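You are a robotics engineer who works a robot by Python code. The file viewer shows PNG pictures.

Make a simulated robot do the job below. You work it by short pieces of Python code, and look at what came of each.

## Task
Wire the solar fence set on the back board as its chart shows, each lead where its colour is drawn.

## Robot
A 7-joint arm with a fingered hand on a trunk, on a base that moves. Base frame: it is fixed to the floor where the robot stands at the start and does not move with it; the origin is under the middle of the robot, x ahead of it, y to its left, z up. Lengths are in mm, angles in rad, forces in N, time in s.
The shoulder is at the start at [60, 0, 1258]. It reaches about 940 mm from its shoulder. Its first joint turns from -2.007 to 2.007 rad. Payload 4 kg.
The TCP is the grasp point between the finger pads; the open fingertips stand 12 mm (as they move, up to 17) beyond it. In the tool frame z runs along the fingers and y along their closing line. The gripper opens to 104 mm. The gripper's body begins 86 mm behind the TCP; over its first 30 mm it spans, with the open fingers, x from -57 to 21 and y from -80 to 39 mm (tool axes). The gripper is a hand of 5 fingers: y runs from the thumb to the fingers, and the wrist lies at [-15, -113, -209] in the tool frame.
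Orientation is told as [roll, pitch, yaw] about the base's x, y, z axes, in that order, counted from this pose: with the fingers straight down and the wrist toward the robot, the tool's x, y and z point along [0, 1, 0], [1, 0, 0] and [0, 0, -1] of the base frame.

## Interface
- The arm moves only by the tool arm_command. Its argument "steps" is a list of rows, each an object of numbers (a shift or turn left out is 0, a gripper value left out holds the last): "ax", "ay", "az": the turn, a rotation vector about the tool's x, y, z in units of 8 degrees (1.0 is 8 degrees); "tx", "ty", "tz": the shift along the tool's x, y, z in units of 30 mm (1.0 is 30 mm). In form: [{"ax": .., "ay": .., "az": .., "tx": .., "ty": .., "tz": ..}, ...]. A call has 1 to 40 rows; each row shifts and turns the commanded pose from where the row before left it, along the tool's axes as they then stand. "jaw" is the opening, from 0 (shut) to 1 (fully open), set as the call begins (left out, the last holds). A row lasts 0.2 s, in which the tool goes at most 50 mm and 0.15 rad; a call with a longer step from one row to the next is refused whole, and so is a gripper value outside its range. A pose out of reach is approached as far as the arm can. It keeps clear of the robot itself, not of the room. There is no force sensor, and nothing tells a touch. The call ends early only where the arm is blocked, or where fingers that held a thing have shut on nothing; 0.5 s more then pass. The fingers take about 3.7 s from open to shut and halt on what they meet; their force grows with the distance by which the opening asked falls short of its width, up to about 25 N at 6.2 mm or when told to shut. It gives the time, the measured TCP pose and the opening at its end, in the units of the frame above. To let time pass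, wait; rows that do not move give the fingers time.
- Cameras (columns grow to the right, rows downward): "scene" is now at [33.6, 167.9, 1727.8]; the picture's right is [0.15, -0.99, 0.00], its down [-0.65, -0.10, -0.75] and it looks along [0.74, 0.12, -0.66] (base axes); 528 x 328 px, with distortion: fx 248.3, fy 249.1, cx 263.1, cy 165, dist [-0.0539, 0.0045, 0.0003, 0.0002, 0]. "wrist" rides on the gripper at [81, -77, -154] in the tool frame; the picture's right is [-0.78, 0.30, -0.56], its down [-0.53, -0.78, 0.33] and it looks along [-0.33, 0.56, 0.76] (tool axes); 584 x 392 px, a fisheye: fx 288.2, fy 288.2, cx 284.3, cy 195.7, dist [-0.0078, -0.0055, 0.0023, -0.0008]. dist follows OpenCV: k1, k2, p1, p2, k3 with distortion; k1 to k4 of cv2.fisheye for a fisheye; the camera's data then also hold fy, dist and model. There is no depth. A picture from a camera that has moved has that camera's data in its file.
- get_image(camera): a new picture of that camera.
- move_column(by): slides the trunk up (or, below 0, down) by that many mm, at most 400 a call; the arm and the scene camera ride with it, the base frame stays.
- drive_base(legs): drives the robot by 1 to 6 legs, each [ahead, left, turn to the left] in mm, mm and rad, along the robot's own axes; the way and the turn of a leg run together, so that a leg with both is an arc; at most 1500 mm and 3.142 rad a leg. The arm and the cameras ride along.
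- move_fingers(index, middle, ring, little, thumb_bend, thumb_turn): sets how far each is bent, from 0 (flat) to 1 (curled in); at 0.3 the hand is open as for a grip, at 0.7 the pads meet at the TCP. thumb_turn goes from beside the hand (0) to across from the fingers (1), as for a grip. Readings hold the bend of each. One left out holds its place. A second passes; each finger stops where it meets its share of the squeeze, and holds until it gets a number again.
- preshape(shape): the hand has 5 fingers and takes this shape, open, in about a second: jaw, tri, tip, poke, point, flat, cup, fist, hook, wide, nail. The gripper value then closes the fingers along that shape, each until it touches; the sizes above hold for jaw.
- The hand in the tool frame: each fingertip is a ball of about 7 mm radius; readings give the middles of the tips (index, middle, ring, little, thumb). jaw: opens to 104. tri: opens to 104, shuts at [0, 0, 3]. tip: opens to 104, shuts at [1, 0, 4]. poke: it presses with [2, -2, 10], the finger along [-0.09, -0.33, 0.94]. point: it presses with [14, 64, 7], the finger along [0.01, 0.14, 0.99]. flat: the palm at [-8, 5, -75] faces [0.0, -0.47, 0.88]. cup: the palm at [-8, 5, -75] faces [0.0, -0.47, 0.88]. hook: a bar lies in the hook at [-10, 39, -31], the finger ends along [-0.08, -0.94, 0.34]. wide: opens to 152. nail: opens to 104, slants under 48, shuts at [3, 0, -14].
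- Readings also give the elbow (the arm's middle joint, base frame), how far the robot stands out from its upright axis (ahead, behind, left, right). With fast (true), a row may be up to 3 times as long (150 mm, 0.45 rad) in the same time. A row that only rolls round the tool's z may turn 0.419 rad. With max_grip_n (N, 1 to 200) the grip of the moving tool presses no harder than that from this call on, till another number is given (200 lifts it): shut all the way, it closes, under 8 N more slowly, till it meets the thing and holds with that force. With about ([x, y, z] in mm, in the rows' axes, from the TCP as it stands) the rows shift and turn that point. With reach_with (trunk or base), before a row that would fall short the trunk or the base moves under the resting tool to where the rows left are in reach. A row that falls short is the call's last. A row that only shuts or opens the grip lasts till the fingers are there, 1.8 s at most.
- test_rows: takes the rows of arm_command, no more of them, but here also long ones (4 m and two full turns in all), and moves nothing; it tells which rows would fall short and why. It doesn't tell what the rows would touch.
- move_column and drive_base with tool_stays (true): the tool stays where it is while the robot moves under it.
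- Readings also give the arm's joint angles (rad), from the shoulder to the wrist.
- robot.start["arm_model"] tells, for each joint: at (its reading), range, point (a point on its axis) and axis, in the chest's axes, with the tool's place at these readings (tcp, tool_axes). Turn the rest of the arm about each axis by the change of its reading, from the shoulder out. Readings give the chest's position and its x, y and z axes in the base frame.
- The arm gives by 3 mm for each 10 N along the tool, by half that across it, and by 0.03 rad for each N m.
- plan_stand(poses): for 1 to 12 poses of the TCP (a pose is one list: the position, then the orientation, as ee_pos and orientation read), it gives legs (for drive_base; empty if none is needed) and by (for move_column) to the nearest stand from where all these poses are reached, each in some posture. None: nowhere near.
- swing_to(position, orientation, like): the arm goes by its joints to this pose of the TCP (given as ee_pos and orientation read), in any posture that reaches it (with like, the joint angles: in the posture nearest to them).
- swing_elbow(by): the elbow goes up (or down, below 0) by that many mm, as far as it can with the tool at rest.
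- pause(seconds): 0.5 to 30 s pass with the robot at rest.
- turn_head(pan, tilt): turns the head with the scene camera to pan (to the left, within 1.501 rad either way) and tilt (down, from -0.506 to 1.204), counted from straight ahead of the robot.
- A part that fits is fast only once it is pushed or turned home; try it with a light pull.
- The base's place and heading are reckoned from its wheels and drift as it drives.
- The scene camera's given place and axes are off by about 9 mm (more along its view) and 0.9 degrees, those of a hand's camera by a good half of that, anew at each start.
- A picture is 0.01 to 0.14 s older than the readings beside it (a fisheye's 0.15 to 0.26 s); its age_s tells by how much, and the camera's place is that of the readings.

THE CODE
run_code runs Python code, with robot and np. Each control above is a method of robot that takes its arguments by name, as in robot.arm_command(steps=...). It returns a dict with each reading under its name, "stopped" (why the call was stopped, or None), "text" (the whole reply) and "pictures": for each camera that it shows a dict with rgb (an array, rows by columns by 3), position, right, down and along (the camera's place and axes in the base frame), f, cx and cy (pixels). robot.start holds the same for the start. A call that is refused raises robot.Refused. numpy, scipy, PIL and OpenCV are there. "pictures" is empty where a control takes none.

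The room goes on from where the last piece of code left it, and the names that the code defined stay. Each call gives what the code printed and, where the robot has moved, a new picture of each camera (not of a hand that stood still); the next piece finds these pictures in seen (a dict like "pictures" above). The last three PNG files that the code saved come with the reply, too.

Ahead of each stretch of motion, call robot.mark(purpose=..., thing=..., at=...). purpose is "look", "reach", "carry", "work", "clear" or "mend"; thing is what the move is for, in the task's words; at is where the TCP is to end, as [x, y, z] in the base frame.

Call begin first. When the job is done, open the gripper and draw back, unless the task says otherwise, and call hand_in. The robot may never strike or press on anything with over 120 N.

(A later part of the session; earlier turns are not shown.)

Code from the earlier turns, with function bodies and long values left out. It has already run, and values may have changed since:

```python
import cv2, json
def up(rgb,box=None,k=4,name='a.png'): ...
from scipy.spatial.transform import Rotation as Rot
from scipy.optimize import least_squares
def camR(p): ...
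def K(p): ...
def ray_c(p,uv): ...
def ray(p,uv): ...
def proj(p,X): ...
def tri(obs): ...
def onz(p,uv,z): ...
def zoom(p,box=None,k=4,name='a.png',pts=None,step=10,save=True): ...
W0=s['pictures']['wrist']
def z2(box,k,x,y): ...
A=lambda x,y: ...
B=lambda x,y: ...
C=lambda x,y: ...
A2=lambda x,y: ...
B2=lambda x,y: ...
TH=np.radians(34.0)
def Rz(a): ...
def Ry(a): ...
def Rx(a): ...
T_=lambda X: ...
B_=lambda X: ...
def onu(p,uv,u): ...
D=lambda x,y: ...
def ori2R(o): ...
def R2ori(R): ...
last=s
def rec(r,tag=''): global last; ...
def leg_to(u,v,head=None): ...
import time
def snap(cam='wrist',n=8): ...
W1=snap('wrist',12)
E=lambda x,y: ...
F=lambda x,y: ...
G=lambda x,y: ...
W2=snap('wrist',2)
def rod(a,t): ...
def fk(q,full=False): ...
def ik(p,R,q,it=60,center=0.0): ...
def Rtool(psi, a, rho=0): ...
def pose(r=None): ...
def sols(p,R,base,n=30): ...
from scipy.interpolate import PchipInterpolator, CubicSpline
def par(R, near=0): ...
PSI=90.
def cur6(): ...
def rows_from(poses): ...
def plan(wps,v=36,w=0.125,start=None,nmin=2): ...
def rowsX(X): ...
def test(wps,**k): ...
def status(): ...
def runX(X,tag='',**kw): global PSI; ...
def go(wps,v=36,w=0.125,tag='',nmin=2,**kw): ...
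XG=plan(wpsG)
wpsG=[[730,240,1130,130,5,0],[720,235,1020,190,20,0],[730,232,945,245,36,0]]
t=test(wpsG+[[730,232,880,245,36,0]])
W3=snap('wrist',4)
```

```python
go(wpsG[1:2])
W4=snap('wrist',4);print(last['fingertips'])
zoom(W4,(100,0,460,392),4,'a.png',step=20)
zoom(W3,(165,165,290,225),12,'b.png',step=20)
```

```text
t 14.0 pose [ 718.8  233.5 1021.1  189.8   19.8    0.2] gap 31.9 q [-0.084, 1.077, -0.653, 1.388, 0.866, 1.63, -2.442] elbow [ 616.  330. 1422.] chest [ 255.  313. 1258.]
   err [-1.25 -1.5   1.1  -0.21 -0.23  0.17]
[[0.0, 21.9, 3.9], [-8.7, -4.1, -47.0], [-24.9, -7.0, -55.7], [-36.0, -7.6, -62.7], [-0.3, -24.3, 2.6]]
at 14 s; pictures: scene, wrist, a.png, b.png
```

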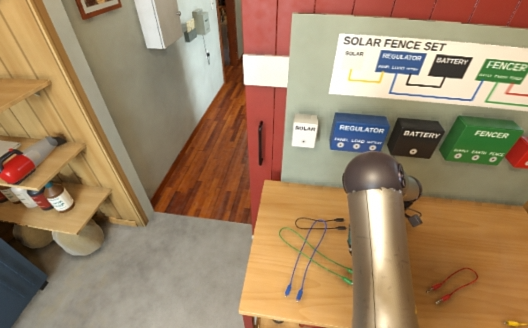

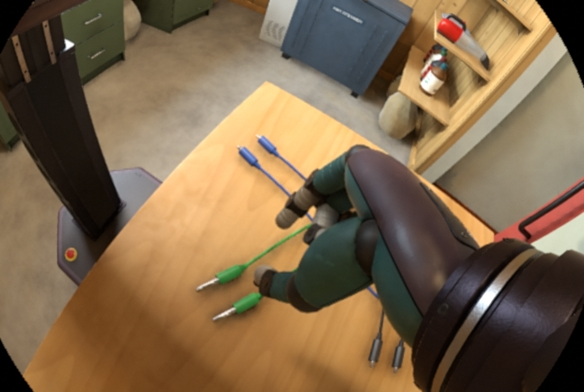

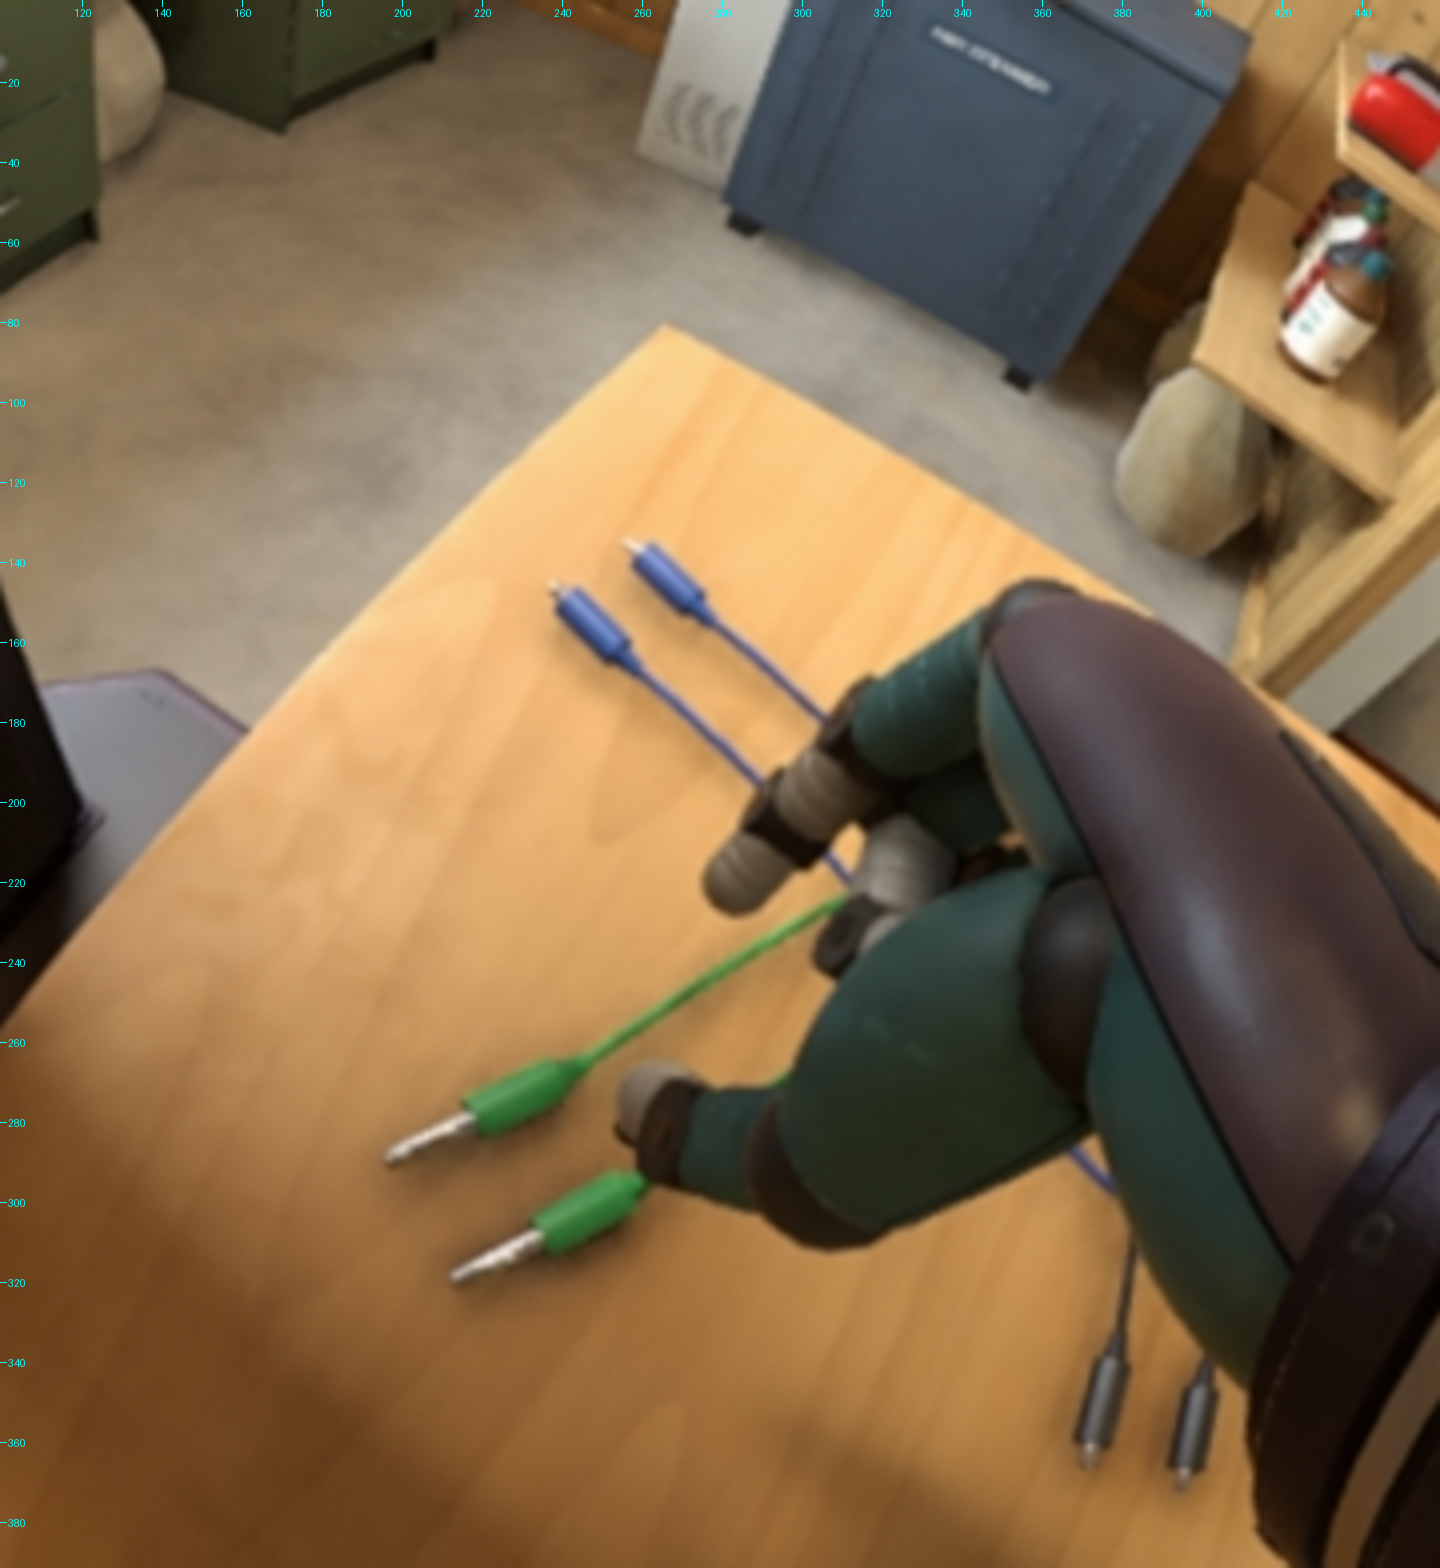

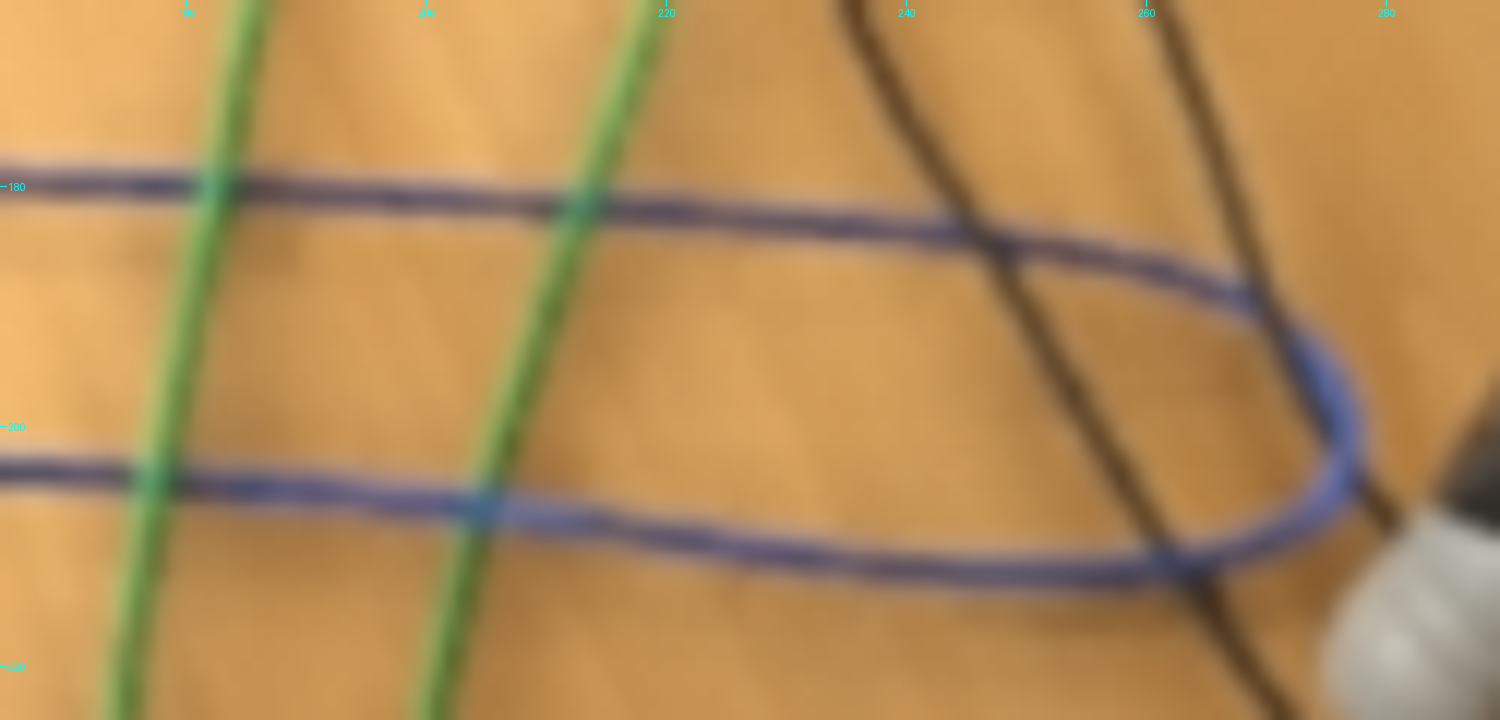

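```python
CAMT=np.array([81.0,-76.97,-154.1]); CAMRV=np.array([-671.0,674.4,2506.9])/1000
for p in (W3,W4):
    r_=p['read'];R=ori2R(r_['orientation']);print((p['position']-r_['ee_pos'])@R,Rot.from_matrix(R.T@camR(p)).as_rotvec()*1000)
    pp,RR=fk(r_['joint angles']);Cx=np.array(r_['chest axes']).T;print('  fk',Cx@pp+r_['chest position']-r_['ee_pos'],Rot.from_matrix(Cx@RR@R.T).as_rotvec()*1000)
    print(proj(p,np.array(r_['fingertips'])@R.T+r_['ee_pos']))
H=lambda x,y:z2((60,0),4,x,y);I_=lambda x,y:z2((100,0),4,x,y)
O={'g2f':[(W1,E(784,991)),(W3,H(446,1216)),(W4,I_(471,1118))],'g2t':[(W3,H(440,1296)),(W4,I_(386,1161))],
'g1f':[(W1,E(878,930)),(W3,H(552,1228)),(W4,I_(541,1237))],'g1t':[(W3,H(546,1307)),(W4,I_(452,1278))],
'b1':[(W1,E(180,785)),(W3,H(139,726)),(W4,I_(668,578))],'b2':[(W1,E(256,877)),(W3,H(134,823)),(W4,I_(593,625))],
'k2':[(W1,E(1030,426)),(W3,H(897,976)),(W4,I_(1102,1400))],'frontL':[(W1,np.array([8,262.])),(W3,np.array([39.,119])),(W4,I_(667,323))],
'solar':[(W1,F(110,353)),(W3,H(1353,213))],'panel':[(W1,F(298,486)),(W3,H(1538,492))]}
for n,o in O.items():
    X,r=tri(o);print(n,T_(X).round(1),r)
```

```text
[  80.239  -76.319 -154.667] [-670.134  672.119 2505.656]
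  fk [-0.658 -0.292 -0.054] [ 0.281  1.04  -1.836]
[[289.372 223.57 ]
 [341.448 246.658]
 [371.504 261.091]
 [393.116 267.892]
 [269.606 283.351]]
[  81.379  -78.194 -155.401] [-674.59   670.019 2506.138]
  fk [-0.21  -0.646 -0.657] [-0.726 -1.363 -0.293]
[[289.991 221.762]
 [341.819 244.23 ]
 [371.482 258.505]
 [392.813 265.251]
 [270.595 280.866]]
g2f [686.5 234.3 847.9] [array([0.7, 2.5]), array([-1.6,  0.4]), array([7.2, 0.5])]
g2t [669.2 205.4 859.1] [array([-0.9,  2.7]), array([ 3.6, -0.6])]
g1f [723.  213.9 843.5] [array([0.5, 2.1]), array([-1.7,  0.3]), array([6.5, 0.8])]
g1t [703.1 186.2 861.9] [array([-0.9,  2.4]), array([ 3.4, -0.6])]
b1 [635.2 453.6 851.5] [array([0.1, 3.1]), array([-2.1,  0.7]), array([7.1, 1.5])]
b2 [623.5 415.  850.8] [array([0.3, 3.1]), array([-2. ,  0.6]), array([7.2, 1.3])]
k2 [920.2 249.7 836.3] [array([-0.4,  1. ]), array([-2. , -0.8]), array([3.3, 2.7])]
frontL [551.7 602.7 851.3] [array([-0.3,  4.1]), array([-1.2,  1.6]), array([7.2, 0.8])]
solar [1093.4  439.4 1144.5] [array([0.5, 0.1]), array([-0.5, -0.5])]
panel [1090.1  297.1 1144.1] [array([0.7, 0.3]), array([-0.7, -0.8])]
at 14 s; pictures: none, as the robot has not moved
```

```python
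RC0=Rot.from_rotvec(CAMRV).as_matrix()
def rv(w): return Rot.from_rotvec(w).as_matrix()
def toolpose(p):
    r_=p['read'];R1=ori2R(r_['orientation']);p1=np.array(r_['ee_pos'])
    R2=camR(p)@RC0.T; R=rv(0.5*Rot.from_matrix(R2@R1.T).as_rotvec())@R1
    p2=p['position']-R@CAMT
    return T_(0.5*(p1+p2)),Rz(-TH)@R
HE=np.zeros(6)
def mkcam(p,pt,Rt,he=None):
    he=HE if he is None else he
    q={k:p[k] for k in('f','fy','cx','cy','dist','model')}
    Rc=Rt@RC0@rv(he[3:]); q['position']=pt+Rt@(CAMT+he[:3]); q['right'],q['down'],q['along']=Rc.T
    if 'rgb' in p:q['rgb']=p['rgb']
    return q
def wc(p,he=None,d=None):
    pt,Rt=toolpose(p)
    if d is None: d=p.get('d',np.zeros(6))
    return mkcam(p,pt+d[:3],rv(d[3:])@Rt,he)
def tc(p,he=None): return mkcam(p,np.zeros(3),np.eye(3),he)
def BA(O,toolobs=[],sig=0.5,verbose=True,extra=None):
    views=[]
    for o in O.values():
        for p,uv in o:
            if not any(p is v for v in views): views.append(p)
    names=list(O); nv=len(views)
    X0=np.array([tri([(wc(p,d=np.zeros(6)),uv) for p,uv in O[n]])[0] for n in names])
    idx=[[(j,uv) for j,n in enumerate(names) for p,uv in O[n] if p is v] for v in views]
    tp=[toolpose(v) for v in views]
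    def f(x,show=False):
        he=x[:6]*[1,1,1,1e-3,1e-3,1e-3];ds=x[6:6+6*nv].reshape(nv,6)*[1,1,1,1e-3,1e-3,1e-3];X=x[6+6*nv:].reshape(-1,3)
        res=[he/[5,5,5,.009,.009,.009],(ds/[.6,.6,.6,.0015,.0015,.0015]).ravel()]
        for v,d,ii,(pt,Rt) in zip(views,ds,idx,tp):
            c=mkcam(v,pt+d[:3],rv(d[3:])@Rt,he); e=proj(c,X[[j for j,_ in ii]])-np.array([uv for _,uv in ii])
            if show: print(len(ii),'rms',np.sqrt((e**2).mean()).round(2),'max',np.abs(e).max().round(2),names[ii[np.abs(e).max(1).argmax()][0]],'d',(d*[1,1,1,1e3,1e3,1e3]).round(1))
            res.append((e/sig).ravel())
        for Xt,uv,sg in toolobs:
            e=proj(tc(views[0],he),np.array(Xt))-uv
            if show: print('tool',e)
            res.append(e/sg)
        if extra: res.append(extra(dict(zip(names,X))))
        return np.concatenate(res)
    x0=np.r_[HE*[1,1,1,1e3,1e3,1e3],np.zeros(6*nv),X0.ravel()]
    o=least_squares(f,x0,loss='soft_l1',f_scale=2.0)
    cov=np.linalg.inv(o.jac.T@o.jac);sd=np.sqrt(np.diag(cov))
    if verbose: f(o.x,True);print('he',o.x[:6],'sd',sd[:6])
    X=dict(zip(names,o.x[6+6*nv:].reshape(-1,3)));SD=dict(zip(names,sd[6+6*nv:].reshape(-1,3)))
    return o.x[:6]*[1,1,1,1e-3,1e-3,1e-3],views,o.x[6:6+6*nv].reshape(nv,6)*[1,1,1,1e-3,1e-3,1e-3],X,SD
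TO=[([0.0,21.9,3.9],H(895,880),1.0)]
he,vs,ds,X,SD=BA(O,TO)
for n in X: print(n,X[n].round(1),SD[n].round(1))
HE=he
zoom(W4,(240,195,320,300),10,'a.png',pts=proj(tc(W4),np.array(last['fingertips'])))
zoom(W2,(225,160,325,345),8,'b.png',pts=proj(tc(W4),np.array(W2['read']['fingertips'])))
```

```text
8 rms 0.39 max 1.02 frontL d [-0.1 -0.2 -0.1 -0.4  0.6  0.7]
10 rms 0.23 max 0.51 g1t d [-0.2  0.5  0.  -0.   0.   2.7]
8 rms 0.34 max 1.01 frontL d [ 0.3 -0.2  0.   0.  -0.1 -6.2]
tool [ 0.107 -0.323]
he [  3.636  -9.441 -11.268  -0.574  19.884 -12.909] sd [1.944 1.933 2.014 5.544 5.149 6.856]
g2f [687.6 224.5 863.1] [0.9 1.1 4.3]
g2t [673.1 198.8 861. ] [1.1 1.1 4.4]
g1f [723.8 204.4 863.2] [1.  1.1 4.7]
g1t [707.9 179.1 864.9] [1.  1.1 4.8]
b1 [636.2 439.8 870. ] [2.3 2.4 4. ]
b2 [624.7 402.4 867.9] [2.  2.2 3.8]
k2 [908.3 238.6 876. ] [2.6 2.3 4.7]
frontL [553.7 586.2 868.1] [3.6 4.  4.7]
solar [1076.5  430.6 1165.7] [3.7 3.5 3.8]
panel [1075.8  291.1 1166.3] [3.1 3.4 3.8]
at 14 s; pictures: a.png, b.png
```

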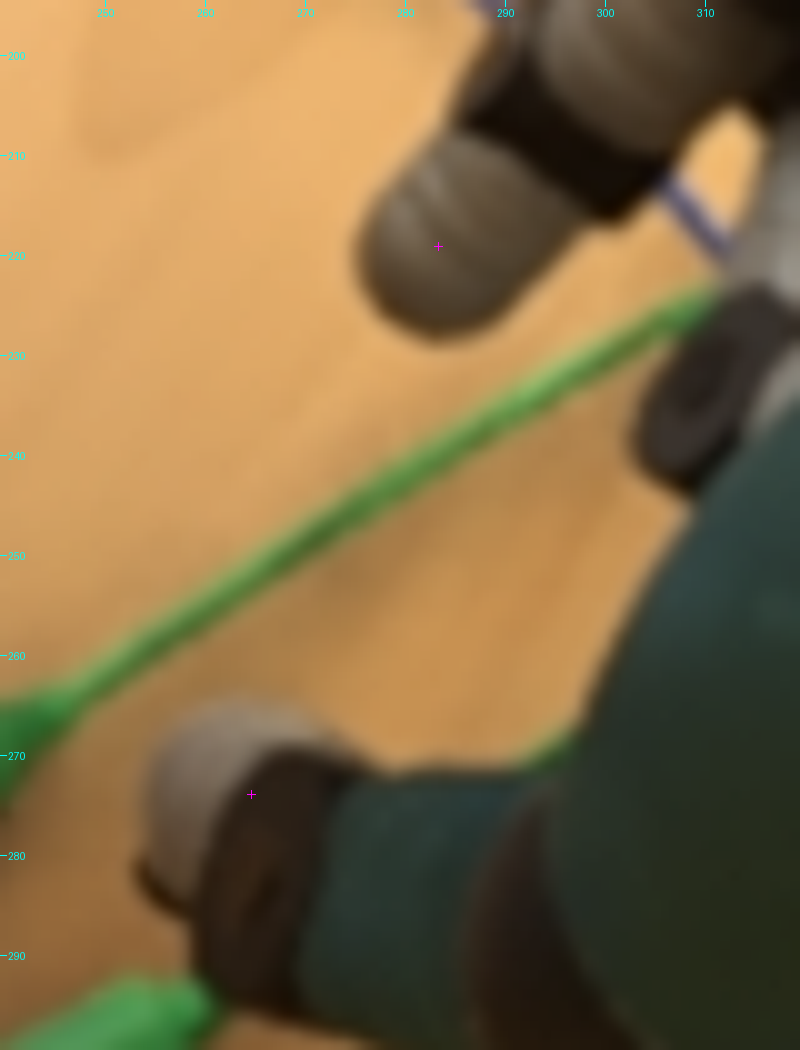

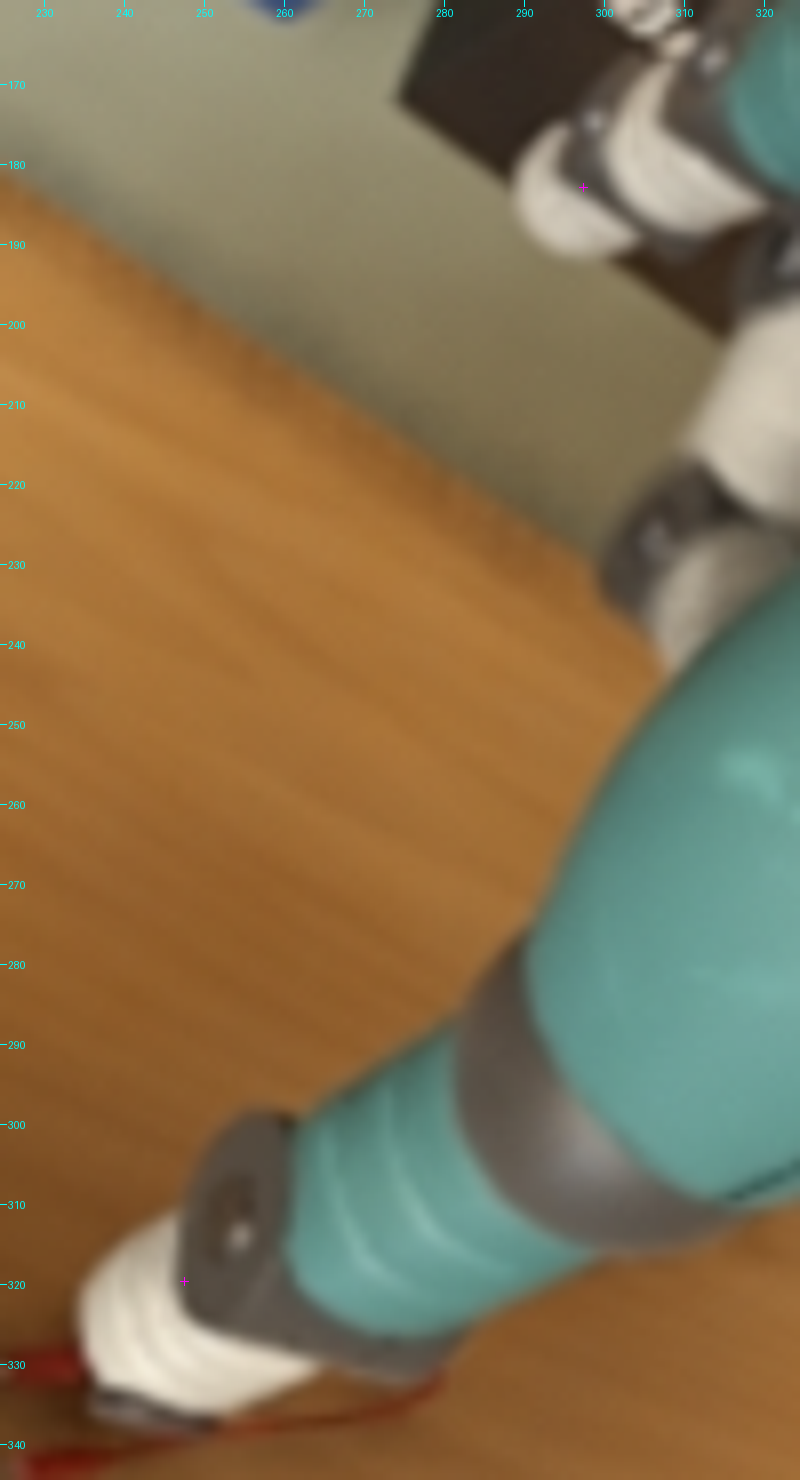

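```python
from scipy.ndimage import map_coordinates, gaussian_filter
def img(p): return p['f32'] if 'f32' in p else p['rgb'].astype(np.float32)
def samp(im,uv,order=3):
    uv=np.array(uv);return np.stack([map_coordinates(im[...,c],[uv[...,1],uv[...,0]],order=order,mode='nearest') for c in range(im.shape[2])],-1)
def edge_off(im,pts,nrm,rng_=2.5):
    t=np.arange(-rng_,rng_+.01,.1); P=pts[:,None]+t[None,:,None]*nrm[:,None]
    v=samp(im,P); g=np.linalg.norm(np.gradient(v,axis=1),axis=2)*10
    k=g.argmax(1); return t[k],g.max(1)*((k>0)&(k<len(t)-1))
def circfit(p,c,r,a0,a1):
    im=img(p);c=np.array(c,float)
    for it in range(3):
        a=np.radians(np.linspace(a0,a1,30));n=np.c_[np.cos(a),np.sin(a)]
        t,g=edge_off(im,c+r*n,n);P=(c+(r+t)[:,None]*n)[g>8]
        o=least_squares(lambda x:np.linalg.norm(P-x[:2],axis=1)-x[2],[*c,r],loss='soft_l1',f_scale=.2);c,r=o.x[:2],o.x[2]
    return c,r,np.sqrt((o.fun**2).mean())
tips=[(W4,[0,21.9,3.9],(283.5,220),8.5,50,210),(W4,[-.3,-24.3,2.6],(264,274),10,170,290),(W2,[-.2,58,2.6],(296.5,184),7.5,80,220),(W2,[0,-58.2,2.4],(246,323.5),12,165,245),
(W0,[5.8,58.1,3],(291,179.5),7.5,90,220),(W0,[-11.2,59.5,4.3],(306.5,191),7.5,70,200),(W1,[5.8,58.1,3],(291,179.5),7.5,90,220),(W1,[-11.2,59.5,4.3],(306.5,191),7.5,70,200),(W1,[-27,59,-.1],(323.5,199),7.5,70,200),(W0,[0,-58.2,2.4],(246,323.5),12,150,245)]
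TO=[]
for p,Xt,c,r,a0,a1 in tips:
    c,r,e=circfit(p,c,r,a0,a1); dist=np.linalg.norm(np.array(Xt)-CAMT)
    print(Xt,c,round(r,2),round(e,2),'R mm',round(r/288.2*dist,2),'nominal err',proj(tc(W4,np.zeros(6)),np.array(Xt))-c)
    TO.append((Xt,c,0.5))
o=least_squares(lambda x:np.r_[x/[5,5,5,9,9,9],np.concatenate([(proj(tc(W4,x*[1,1,1,1e-3,1e-3,1e-3]),np.array(a))-b)/sg for a,b,sg in TO])],np.zeros(6));print(o.x,np.sqrt(np.diag(np.linalg.inv(o.jac.T@o.jac))),o.fun[6:]*.5)
```

```text
[0, 21.9, 3.9] [283.83  219.865] 8.74 0.17 R mm 6.17 nominal err [6.827 3.474]
[-0.3, -24.3, 2.6] [263.95  274.059] 9.89 0.32 R mm 6.32 nominal err [7.262 9.038]
[-0.2, 58, 2.6] [297.438 183.083] 8.35 0.13 R mm 6.44 nominal err [7.686 1.083]
[0, -58.2, 2.4] [245.748 324.37 ] 11.09 0.2 R mm 6.82 nominal err [7.478 8.348]
[5.8, 58.1, 3] [291.618 178.89 ] 7.94 0.17 R mm 6.07 nominal err [7.315 1.061]
[-11.2, 59.5, 4.3] [307.954 190.1  ] 8.65 0.18 R mm 6.86 nominal err [6.779 1.055]
[5.8, 58.1, 3] [292.436 178.557] 8.58 0.19 R mm 6.56 nominal err [6.497 1.394]
[-11.2, 59.5, 4.3] [307.307 190.63 ] 8.01 0.11 R mm 6.35 nominal err [7.426 0.526]
[-27, 59, -0.1] [324.262 199.101] 7.68 0.12 R mm 6.18 nominal err [8.261 1.296]
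[0, -58.2, 2.4] [247.519 324.561] 12.24 0.11 R mm 7.52 nominal err [5.707 8.156]
[-1.995 -7.8   -6.58  15.343  9.688 -4.11 ] [1.435 1.185 1.389 7.48  6.47  4.907] [-0.252  0.096  0.307  2.374  0.55  -0.144  0.767 -0.626  0.396 -0.063 -0.609 -0.256 -0.422  0.27   0.038 -0.785  0.311 -0.227 -1.004 -0.818]
at 14 s; pictures: none, as the robot has not moved
```

```python
robot.mark(purpose='reach',thing='green lead',at=B_([695,238,868]).round().tolist())
go([[695,238,930,241,36,0]])
W5=snap('wrist',4);print(last['fingertips'])
zoom(W5,(150,150,400,392),6,'a.png',step=20)
```

```text
t 16.4 pose [694.4 238.8 928.8 241.2  36.1  -0.2] gap 31.9 q [-0.36, 1.368, -0.627, 1.23, 0.408, 1.574, -2.735] elbow [ 631.  427. 1329.] chest [ 254.  314. 1258.]
   err [-0.63  0.85 -1.2   0.19  0.1  -0.23]
[[0.0, 21.9, 3.9], [-8.7, -4.1, -47.0], [-24.9, -7.0, -55.7], [-36.0, -7.6, -62.7], [-0.3, -24.3, 2.6]]
at 16 s; pictures: scene, wrist, a.png
```

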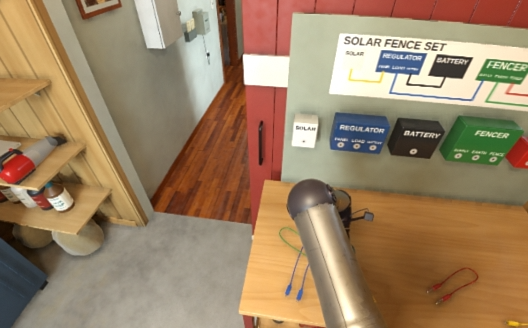

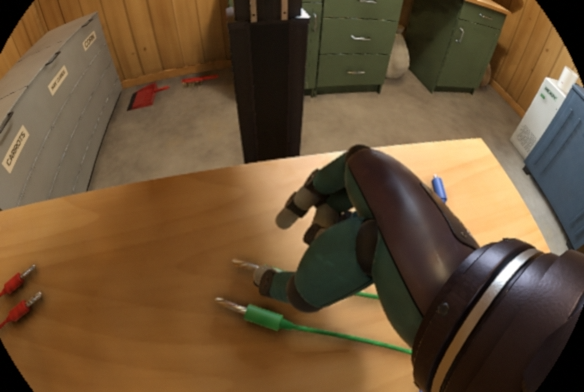

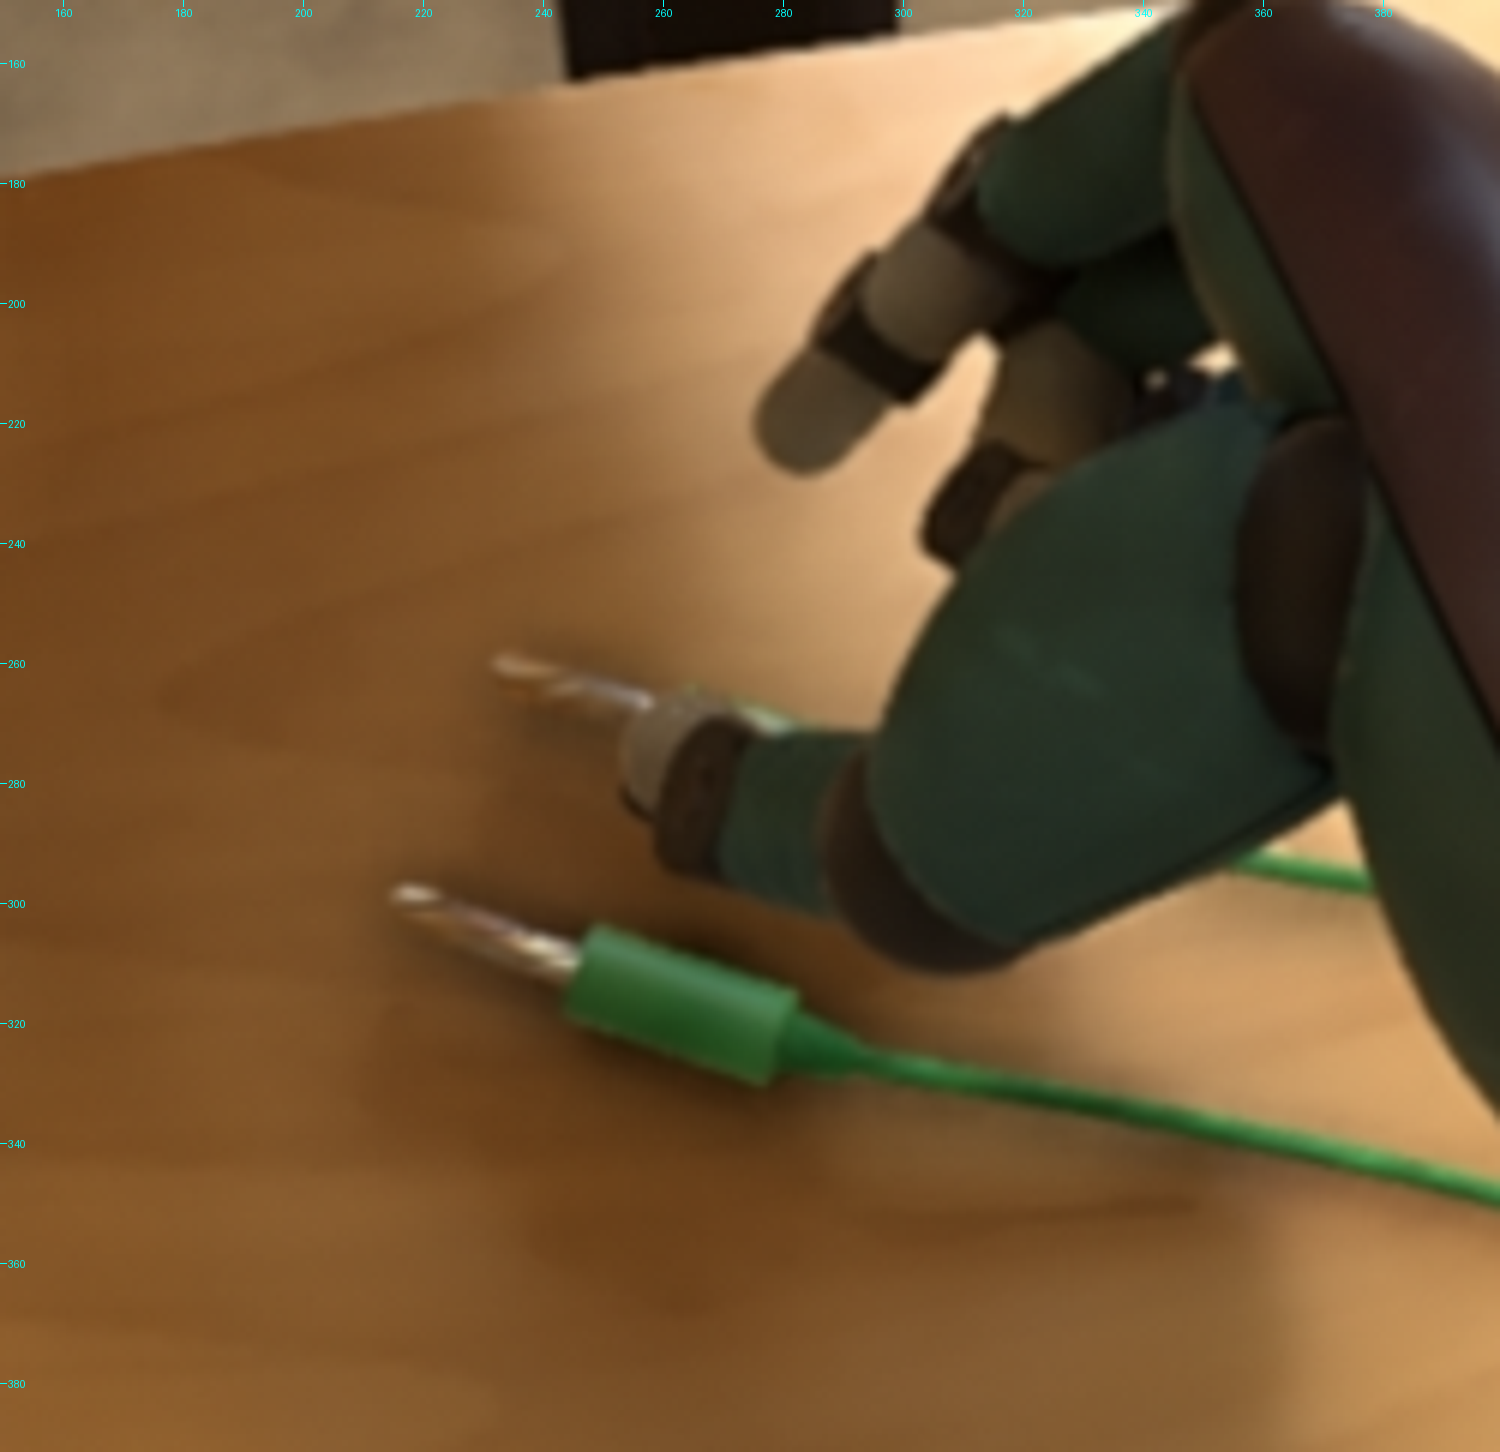

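```python
HM=np.zeros((392,584),np.uint8)
cv2.fillPoly(HM,[np.array([(268,215),(280,170),(355,138),(410,165),(480,232),(584,240),(584,392),(405,392),(400,340),(365,298),(320,320),(260,345),(228,340),(228,310),(247,265)],np.int32)],1)
def gmask(p):
    yy,xx=np.mgrid[:392,:584]; m=(np.hypot(xx-284.3,yy-195.7)<300)&(HM==0); return m
sift=cv2.SIFT_create(contrastThreshold=0.015)
def feats(p):
    if 'kp' not in p:
        g=cv2.cvtColor(img(p),cv2.COLOR_RGB2GRAY); g=cv2.resize(g,None,fx=2,fy=2,interpolation=cv2.INTER_CUBIC).clip(0,255).astype(np.uint8)
        m=cv2.resize(gmask(p).astype(np.uint8),None,fx=2,fy=2,interpolation=cv2.INTER_NEAREST)
        kp,de=sift.detectAndCompute(g,m); p['kp']=(np.array([k.pt for k in kp])-0.25+.5)/2-.5; p['de']=np.sqrt(de/de.sum(1)[:,None]); p['ks']=np.array([k.size for k in kp])/2
    return p['kp'],p['de']
def match(a,b,tol=0.012,ratio=.75,maxd=.42):
    ka,da=feats(a);kb,db=feats(b);ca,cb=wc(a),wc(b)
    ra,rb=ray(ca,ka),ray(cb,kb);t=cb['position']-ca['position'];t/=np.linalg.norm(t)
    n=np.cross(ra,t);n/=np.linalg.norm(n,axis=1)[:,None];ep=np.abs(n@rb.T)
    ok=(ep<tol)&((ra@t)[:,None]>(rb@t)[None]-0.003)
    Dm=np.sqrt(np.maximum(2-2*da@db.T,0));Dm[~ok]=9
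    out=[];used=set()
    for i in range(len(ka)):
        j=Dm[i].argmin();far=np.linalg.norm(kb-kb[j],axis=1)>2
        if Dm[i,j]<maxd and Dm[i,j]<ratio*Dm[i][far].min() and Dm[:,j].argmin()==i and max(a['ks'][i],b['ks'][j])<9 and tuple(ka[i].round()) not in used:
            out.append((ka[i],kb[j]));used.add(tuple(ka[i].round()))
    return out
HE=np.array([-1,-8,-7,.012,.012,-.005])
J_=lambda x,y:z2((150,150),6,x,y)
O['g2t'].append((W5,J_(491,662)));O['g1t'].append((W5,J_(390,892)));O['g1f'].append((W5,J_(581,969)))
O['g1r']=[(W3,H(554,1155)),(W4,I_(622,1186)),(W5,J_(782,1038))]
O['g2r']=[(W3,H(451,1141)),(W4,I_(557,1075))]
O['frontL'].append((W5,np.array([481.,137.5])))
OO=dict(O)
for na,a,nb,b in(('1',W1,'3',W3),('3',W3,'4',W4),('4',W4,'5',W5),('3',W3,'5',W5),('1',W1,'4',W4)):
    m=match(a,b);print(na,nb,len(m))
    for i,(ua,ub) in enumerate(m[::max(1,len(m)//35)]): OO[f's{na}{nb}_{i}']=[(a,ua),(b,ub)]
TO2=[(a,b,1.5 if a[1]<0 else .8) for a,b,c in TO]
t0=time.time();he,vs,ds,X,SD=BA(OO,TO2);print(time.time()-t0)
for n in O: print(n,X[n].round(1),SD[n].round(1))
print(np.array([X[n] for n in X if n[0]=='s' and 800<X[n][2]<930 and 540<X[n][0]<1150]).round())
```

```text
1 3 78
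3 4 6
4 5 26
3 5 5
1 4 2
49 rms 0.62 max 4.73 s14_0 d [ 0.7 -0.7 -0.  -0.9  0.4  0.7]
62 rms 2.37 max 25.68 s35_3 d [-1.   0.  -0.2  0.4 -1.1  0.5]
44 rms 0.39 max 1.86 frontL d [ 0.1 -0.1  0.9  0.1 -1.1 -9.9]
36 rms 0.23 max 0.72 s35_4 d [ 0.1  0.9 -0.5 -2.4  0.4  2.1]
tool [-0.446  0.497]
tool [0.184 3.053]
tool [ 0.408 -0.139]
tool [ 0.857 -0.133]
tool [ 0.282 -0.043]
tool [-0.815 -0.355]
tool [-0.536  0.29 ]
tool [-0.168 -0.885]
tool [ 0.018 -0.311]
tool [-0.914 -0.325]
he [ 1.13  -4.611 -7.898 -4.774 13.537 -7.835] sd [0.805 0.57  0.663 2.477 2.603 2.99 ]
15.049082040786743
g2f [687.2 226.2 865.7] [0.7 0.8 3.3]
g2t [672.6 200.4 867.4] [0.8 0.6 2.1]
g1f [722.2 206.3 867.3] [0.6 0.6 2.2]
g1t [706.7 181.1 868.5] [0.6 0.7 2.1]
b1 [637.8 441.1 867.9] [1.3 1.8 2.8]
b2 [626.1 403.6 866.7] [1.3 1.6 2.8]
k2 [906.9 239.5 872.8] [2.6 1.3 4.3]
frontL [555.7 592.7 859.6] [2.  2.5 2.4]
solar [1082.1  429.8 1158.5] [2.6 1.9 2. ]
panel [1080.2  289.9 1158.9] [2.6 1.7 1.9]
g1r [736.1 232.1 864.2] [0.6 0.6 2.5]
g2r [701.5 251.2 866.9] [0.7 0.9 3.4]
[[714. 584. 860.]
 [811. 585. 861.]
 [713. 420. 862.]
 [764. 359. 862.]
 [892. 419. 861.]
 [912. 429. 854.]
 [795. 339. 876.]
 [850. 333. 859.]
 [684. 224. 877.]
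 [937. 343. 863.]
 [932. 328. 862.]
 [661. 607. 850.]
 [673. 389. 861.]
 [705. 264. 866.]
 [713. 192. 867.]
 [617. 443. 861.]
 [541. 581. 848.]
 [619. 446. 868.]
 [625. 469. 851.]
 [640. 444. 876.]
 [643. 391. 913.]]
at 16 s; pictures: none, as the robot has not moved
```

```python
def BA(O,toolobs=[],sig=0.4,verbose=True,extra=None,sp=.6,sr=.0015,fitk=False,he_prior=None):
    views=[]
    for o in O.values():
        for p,uv in o:
            if not any(p is v for v in views): views.append(p)
    names=list(O); nv=len(views)
    X0=np.array([tri([(wc(p,d=np.zeros(6)),uv) for p,uv in O[n]])[0] for n in names])
    idx=[[(j,uv) for j,n in enumerate(names) for p,uv in O[n] if p is v] for v in views]
    JJ=[np.array([j for j,_ in ii]) for ii in idx];UV=[np.array([uv for _,uv in ii]) for ii in idx]
    tp=[toolpose(v) for v in views];U=np.array([1,1,1,1e-3,1e-3,1e-3])
    hm,hs=he_prior if he_prior else (np.zeros(6),np.array([5,5,5,.009,.009,.009]))
    def f(x,show=False):
        kk=x[-4:];x=x[:-4]
        he=x[:6]*U;ds=x[6:6+6*nv].reshape(nv,6)*U;X=x[6+6*nv:].reshape(-1,3)
        res=[(he-hm)/hs,(ds/[sp,sp,sp,sr,sr,sr]).ravel(),kk/(np.array([3,3,3,5.]) if fitk else 1e-3)]
        def adj(c): c['f']+=kk[0];c['fy']+=kk[0];c['cx']+=kk[1];c['cy']+=kk[2];c['dist']=c['dist']+np.array([kk[3]*1e-3,0,0,0]);return c
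        for v,d,jj,uv,(pt,Rt) in zip(views,ds,JJ,UV,tp):
            c=adj(mkcam(v,pt+d[:3],rv(d[3:])@Rt,he)); e=proj(c,X[jj])-uv
            if show: print(len(jj),'rms',np.sqrt((e**2).mean()).round(2),'max',np.abs(e).max().round(2),names[jj[np.abs(e).max(1).argmax()]],'d',(d/U).round(1))
            res.append((e/sig).ravel())
        if toolobs:
            e=proj(adj(tc(views[0],he)),np.array([t[0] for t in toolobs]))-np.array([t[1] for t in toolobs])
            if show: print('tool',e.ravel().round(1))
            res.append((e/np.array([t[2] for t in toolobs])[:,None]).ravel())
        if extra: res.append(extra(dict(zip(names,X))))
        return np.concatenate(res)
    x0=np.r_[HE/U,np.zeros(6*nv),X0.ravel(),0,0,0,0]
    o=least_squares(f,x0,loss='soft_l1',f_scale=2.0,x_scale='jac',max_nfev=60)
    cov=np.linalg.pinv(o.jac.T@o.jac);sd=np.sqrt(np.diag(cov))
    if verbose: f(o.x,True);print('he',o.x[:6],'sd',sd[:6],'k',o.x[-4:],sd[-4:],'cost',o.cost)
    X=dict(zip(names,o.x[6+6*nv:-4].reshape(-1,3)));SD=dict(zip(names,sd[6+6*nv:-4].reshape(-1,3)))
    return o.x[:6]*U,views,o.x[6:6+6*nv].reshape(nv,6)*U,X,SD
for n in OO:
    if n[:3] in('s34','s35','s14'): print(n,[uv.round() for p,uv in OO[n]],X[n].round())
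O2={n:o for n,o in OO.items() if n[:3] not in('s35','s14')}
for kw in (dict(),dict(fitk=True),dict(sp=2,sr=.006)):
    he,vs,ds,X,SD=BA(O2,TO2,**kw)
    for n in ('g2f','g2t','g2r','g1f','g1t','g1r','frontL'): print('  ',n,X[n].round(1),SD[n].round(1))
```

```text
s34_0 [array([ 32., 246.]), array([178.,  31.])] [ 572.  303. 1090.]
s34_1 [array([ 90., 105.]), array([317., 107.])] [661. 607. 850.]
s34_2 [array([123., 207.]), array([270., 181.])] [673. 389. 861.]
s34_3 [array([171., 276.]), array([247., 262.])] [705. 264. 866.]
s34_4 [array([196., 319.]), array([222., 314.])] [713. 192. 867.]
s34_5 [array([337.,  78.]), array([538.,  37.])] [ 779.  318. 1206.]
s35_0 [array([140., 183.]), array([463.,  94.])] [ 679.  349. 1033.]
s35_1 [array([199., 240.]), array([367.,  18.])] [ 699.  269. 1079.]
s35_2 [array([207., 202.]), array([462.,  19.])] [ 714.  294. 1088.]
s35_3 [array([425.,  77.]), array([ 96., 165.])] [ 917.  304. 1241.]
s35_4 [array([495., 191.]), array([284.,  12.])] [1005.  178. 1204.]
s14_0 [array([ 76., 280.]), array([261., 147.])] [643. 391. 913.]
s14_1 [array([127., 188.]), array([466., 204.])] [ 875.  375. 1033.]
47 rms 0.39 max 2.32 s13_4 d [ 0.5 -0.  -0.3  0.1  0.3  0.9]
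57 rms 0.22 max 0.77 s34_1 d [-0.6  0.4  0.3 -0.2 -0.2  0.6]
42 rms 0.35 max 2.1 s34_1 d [  0.4  -0.6   0.6   1.2  -0.9 -14. ]
31 rms 0.2 max 0.57 s45_8 d [-0.3  0.2 -0.7 -1.1 -0.3  1.7]
tool [-0.2  0.5  0.6  2.9  0.5 -0.   1.5 -0.4  0.4  0.1 -0.8 -0.3 -0.4  0.4 -0.1 -0.8 -0.  -0.2 -0.3 -0.6]
he [ 2.344 -5.024 -7.919 -5.998 17.582 -8.636] sd [0.789 0.531 0.643 2.323 2.613 2.915] k [ 0. -0. -0. -0.] [0.001 0.001 0.001 0.001] cost 103.26897376481162
   g2f [687.7 225.7 866.1] [0.6 0.7 2.8]
   g2t [673.2 199.9 868.8] [0.7 0.6 2. ]
   g2r [702.2 250.9 866.7] [0.7 0.8 2.8]
   g1f [722.5 205.7 868.8] [0.5 0.6 2.1]
   g1t [707.  180.7 869.8] [0.6 0.6 2. ]
   g1r [736.4 231.3 865.9] [0.5 0.6 2.2]
   frontL [557.4 590.6 862. ] [1.9 2.1 2.1]
47 rms 0.39 max 2.4 s13_4 d [ 0.5  0.1 -0.3  0.6  0.3  0.8]
57 rms 0.22 max 0.75 s34_1 d [-0.5  0.4  0.4 -0.4 -0.1  0.8]
42 rms 0.34 max 1.86 s34_1 d [  0.4  -0.6   0.6   1.1  -1.3 -13. ]
31 rms 0.2 max 0.53 s45_14 d [-0.3  0.1 -0.7 -1.  -0.2  1.4]
tool [-0.2  0.6  0.6  3.   0.5 -0.   1.4 -0.4  0.4  0.1 -0.7 -0.2 -0.4  0.4 -0.1 -0.8  0.  -0.2 -0.3 -0.6]
he [ 2.547 -5.147 -8.34  -4.922 12.738 -8.371] sd [0.883 0.713 1.156 3.932 5.697 3.28 ] k [ 0.719 -1.311 -0.478 -1.611] [1.073 1.684 1.448 1.804] cost 102.34061916059525
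   g2f [687.8 225.6 866.6] [0.7 0.7 2.8]
   g2t [673.3 199.9 869.3] [0.7 0.6 2.1]
   g2r [702.2 250.7 867.3] [0.7 0.8 2.9]
   g1f [722.5 205.6 869.3] [0.5 0.6 2.2]
   g1t [707.1 180.7 870.4] [0.6 0.6 2.1]
   g1r [736.4 231.2 866.4] [0.5 0.6 2.3]
   frontL [557.4 590.8 861.3] [2.1 2.5 2.4]
47 rms 0.33 max 1.85 s13_4 d [ 2.1  0.5 -0.8  0.3  2.2  2.6]
57 rms 0.21 max 0.81 s34_1 d [-1.6  0.7  1.2  0.3 -1.5  3.2]
42 rms 0.36 max 2.57 s34_1 d [ -0.3  -1.4   1.1   1.7  -4.5 -14.5]
31 rms 0.2 max 0.56 s45_8 d [-0.1  0.2 -1.5  0.3 -3.1  3.4]
tool [-0.2  0.5  0.4  2.9  0.6 -0.   1.  -0.4  0.5  0.  -0.7 -0.3 -0.3  0.4 -0.  -0.8  0.1 -0.2 -0.8 -0.6]
he [  1.805  -4.927  -7.808  -5.086  15.72  -10.921] sd [1.077 0.907 1.079 3.932 4.129 4.289] k [ 0. -0.  0. -0.] [0.001 0.001 0.001 0.001] cost 80.46285367287408
   g2f [687.5 225.8 863.2] [1.4 1.4 3.8]
   g2t [672.9 199.8 866.1] [1.5 1.4 3.3]
   g2r [702.1 251.2 863.9] [1.4 1.5 3.8]
   g1f [722.5 205.8 866.3] [1.4 1.4 3.4]
   g1t [707.1 180.5 867.1] [1.4 1.4 3.3]
   g1r [736.5 231.6 863.5] [1.4 1.4 3.5]
   frontL [554.7 592.2 859.7] [2.9 3.5 3.6]
at 16 s; pictures: none, as the robot has not moved
```

```python
O2={n:o for n,o in O2.items() if n not in('s34_0','s34_1','s34_5','s13_4')}
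he,vs,ds,X,SD=BA(O2,TO2,sp=.8,sr=.005)
HE=he
for v,d in zip(vs,ds): v['d']=d
for n in ('g2f','g2t','g2r','g1f','g1t','g1r','frontL'): print('  ',n,X[n].round(1),SD[n].round(1))
PT=np.array([0,-0.7,3.5])
def estpose(p):
    pt,Rt=toolpose(p);d=p.get('d',np.zeros(6));return pt+d[:3],rv(d[3:])@Rt
def est6(p):
    pt,Rt=estpose(p);return np.r_[pt,par(Rt,PSI)]
def go(wps,v=36,w=0.125,tag='',nmin=2,start=None,**kw): return runX(plan(wps,v,w,start=start,nmin=nmin),tag,**kw)
def grasp6(c,psi,a,rho=0,dz=0): return np.r_[np.array(c)+[0,0,dz]-Rtool(psi,a,rho)@PT,psi,a,rho]
c=(X['g2f']+X['g2r'])/2; c[2]=866.5
print(est6(W5),grasp6(c,240.5,36,dz=16))
go([grasp6(c,240.5,36,dz=16)],v=20,start=est6(W5))
W6=snap('wrist',4);print(last['fingertips'])
zoom(W6,(180,190,360,370),8,'a.png',step=20,pts=proj(wc(W6),np.array([X[n] for n in ('g2f','g2t','g2r','g1f','g1t','g1r')])))
```

```text
46 rms 0.29 max 1.84 s13_10 d [ 0.6 -0.2 -0.2 -0.1 -0.1  3.9]
53 rms 0.19 max 0.54 g1f d [-0.8  0.3  0.2 -0.  -2.2  3.9]
39 rms 0.22 max 0.77 g1f d [  0.4  -0.3   0.6  -1.2  -3.8 -17.3]
31 rms 0.19 max 0.57 s45_14 d [-0.3  0.2 -0.7 -1.6 -2.3  0.8]
tool [-0.3  0.5  0.4  3.   0.6 -0.1  1.  -0.2  0.4  0.  -0.7 -0.3 -0.4  0.3 -0.1 -0.8  0.1 -0.2 -0.7 -0.4]
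he [ 1.623 -4.904 -7.599 -4.425 15.836 -9.749] sd [1.012 0.821 0.879 3.565 3.784 3.888] k [-0. -0.  0. -0.] [0.001 0.001 0.001 0.001] cost 61.790021460421286
   g2f [688.2 225.7 866.8] [0.9 0.8 3. ]
   g2t [673.7 200.1 869.8] [0.9 0.8 2.2]
   g2r [702.6 250.9 867. ] [0.9 0.9 3. ]
   g1f [722.7 205.9 869.9] [0.8 0.8 2.4]
   g1t [707.4 181.  870.9] [0.8 0.8 2.2]
   g1r [736.6 231.4 866.9] [0.8 0.8 2.5]
   frontL [556.5 590.8 860.6] [2.3 2.4 2.7]
[694.522 238.454 928.422 241.17   36.079  -0.083] [695.787 240.46  885.332 240.5    36.      0.   ]
t 17.9 pose [694.7 241.6 886.4 240.4  36.    0.1] gap 31.9 q [-0.339, 1.468, -0.607, 1.155, 0.45, 1.543, -2.707] elbow [ 641.  420. 1296.] chest [ 254.  313. 1258.]
   err [-1.09  1.18  1.07 -0.05 -0.02  0.11]
[[0.0, 21.9, 3.9], [-8.7, -4.1, -47.0], [-24.9, -7.0, -55.7], [-36.0, -7.6, -62.7], [-0.3, -24.3, 2.6]]
at 18 s; pictures: scene, wrist, a.png
```

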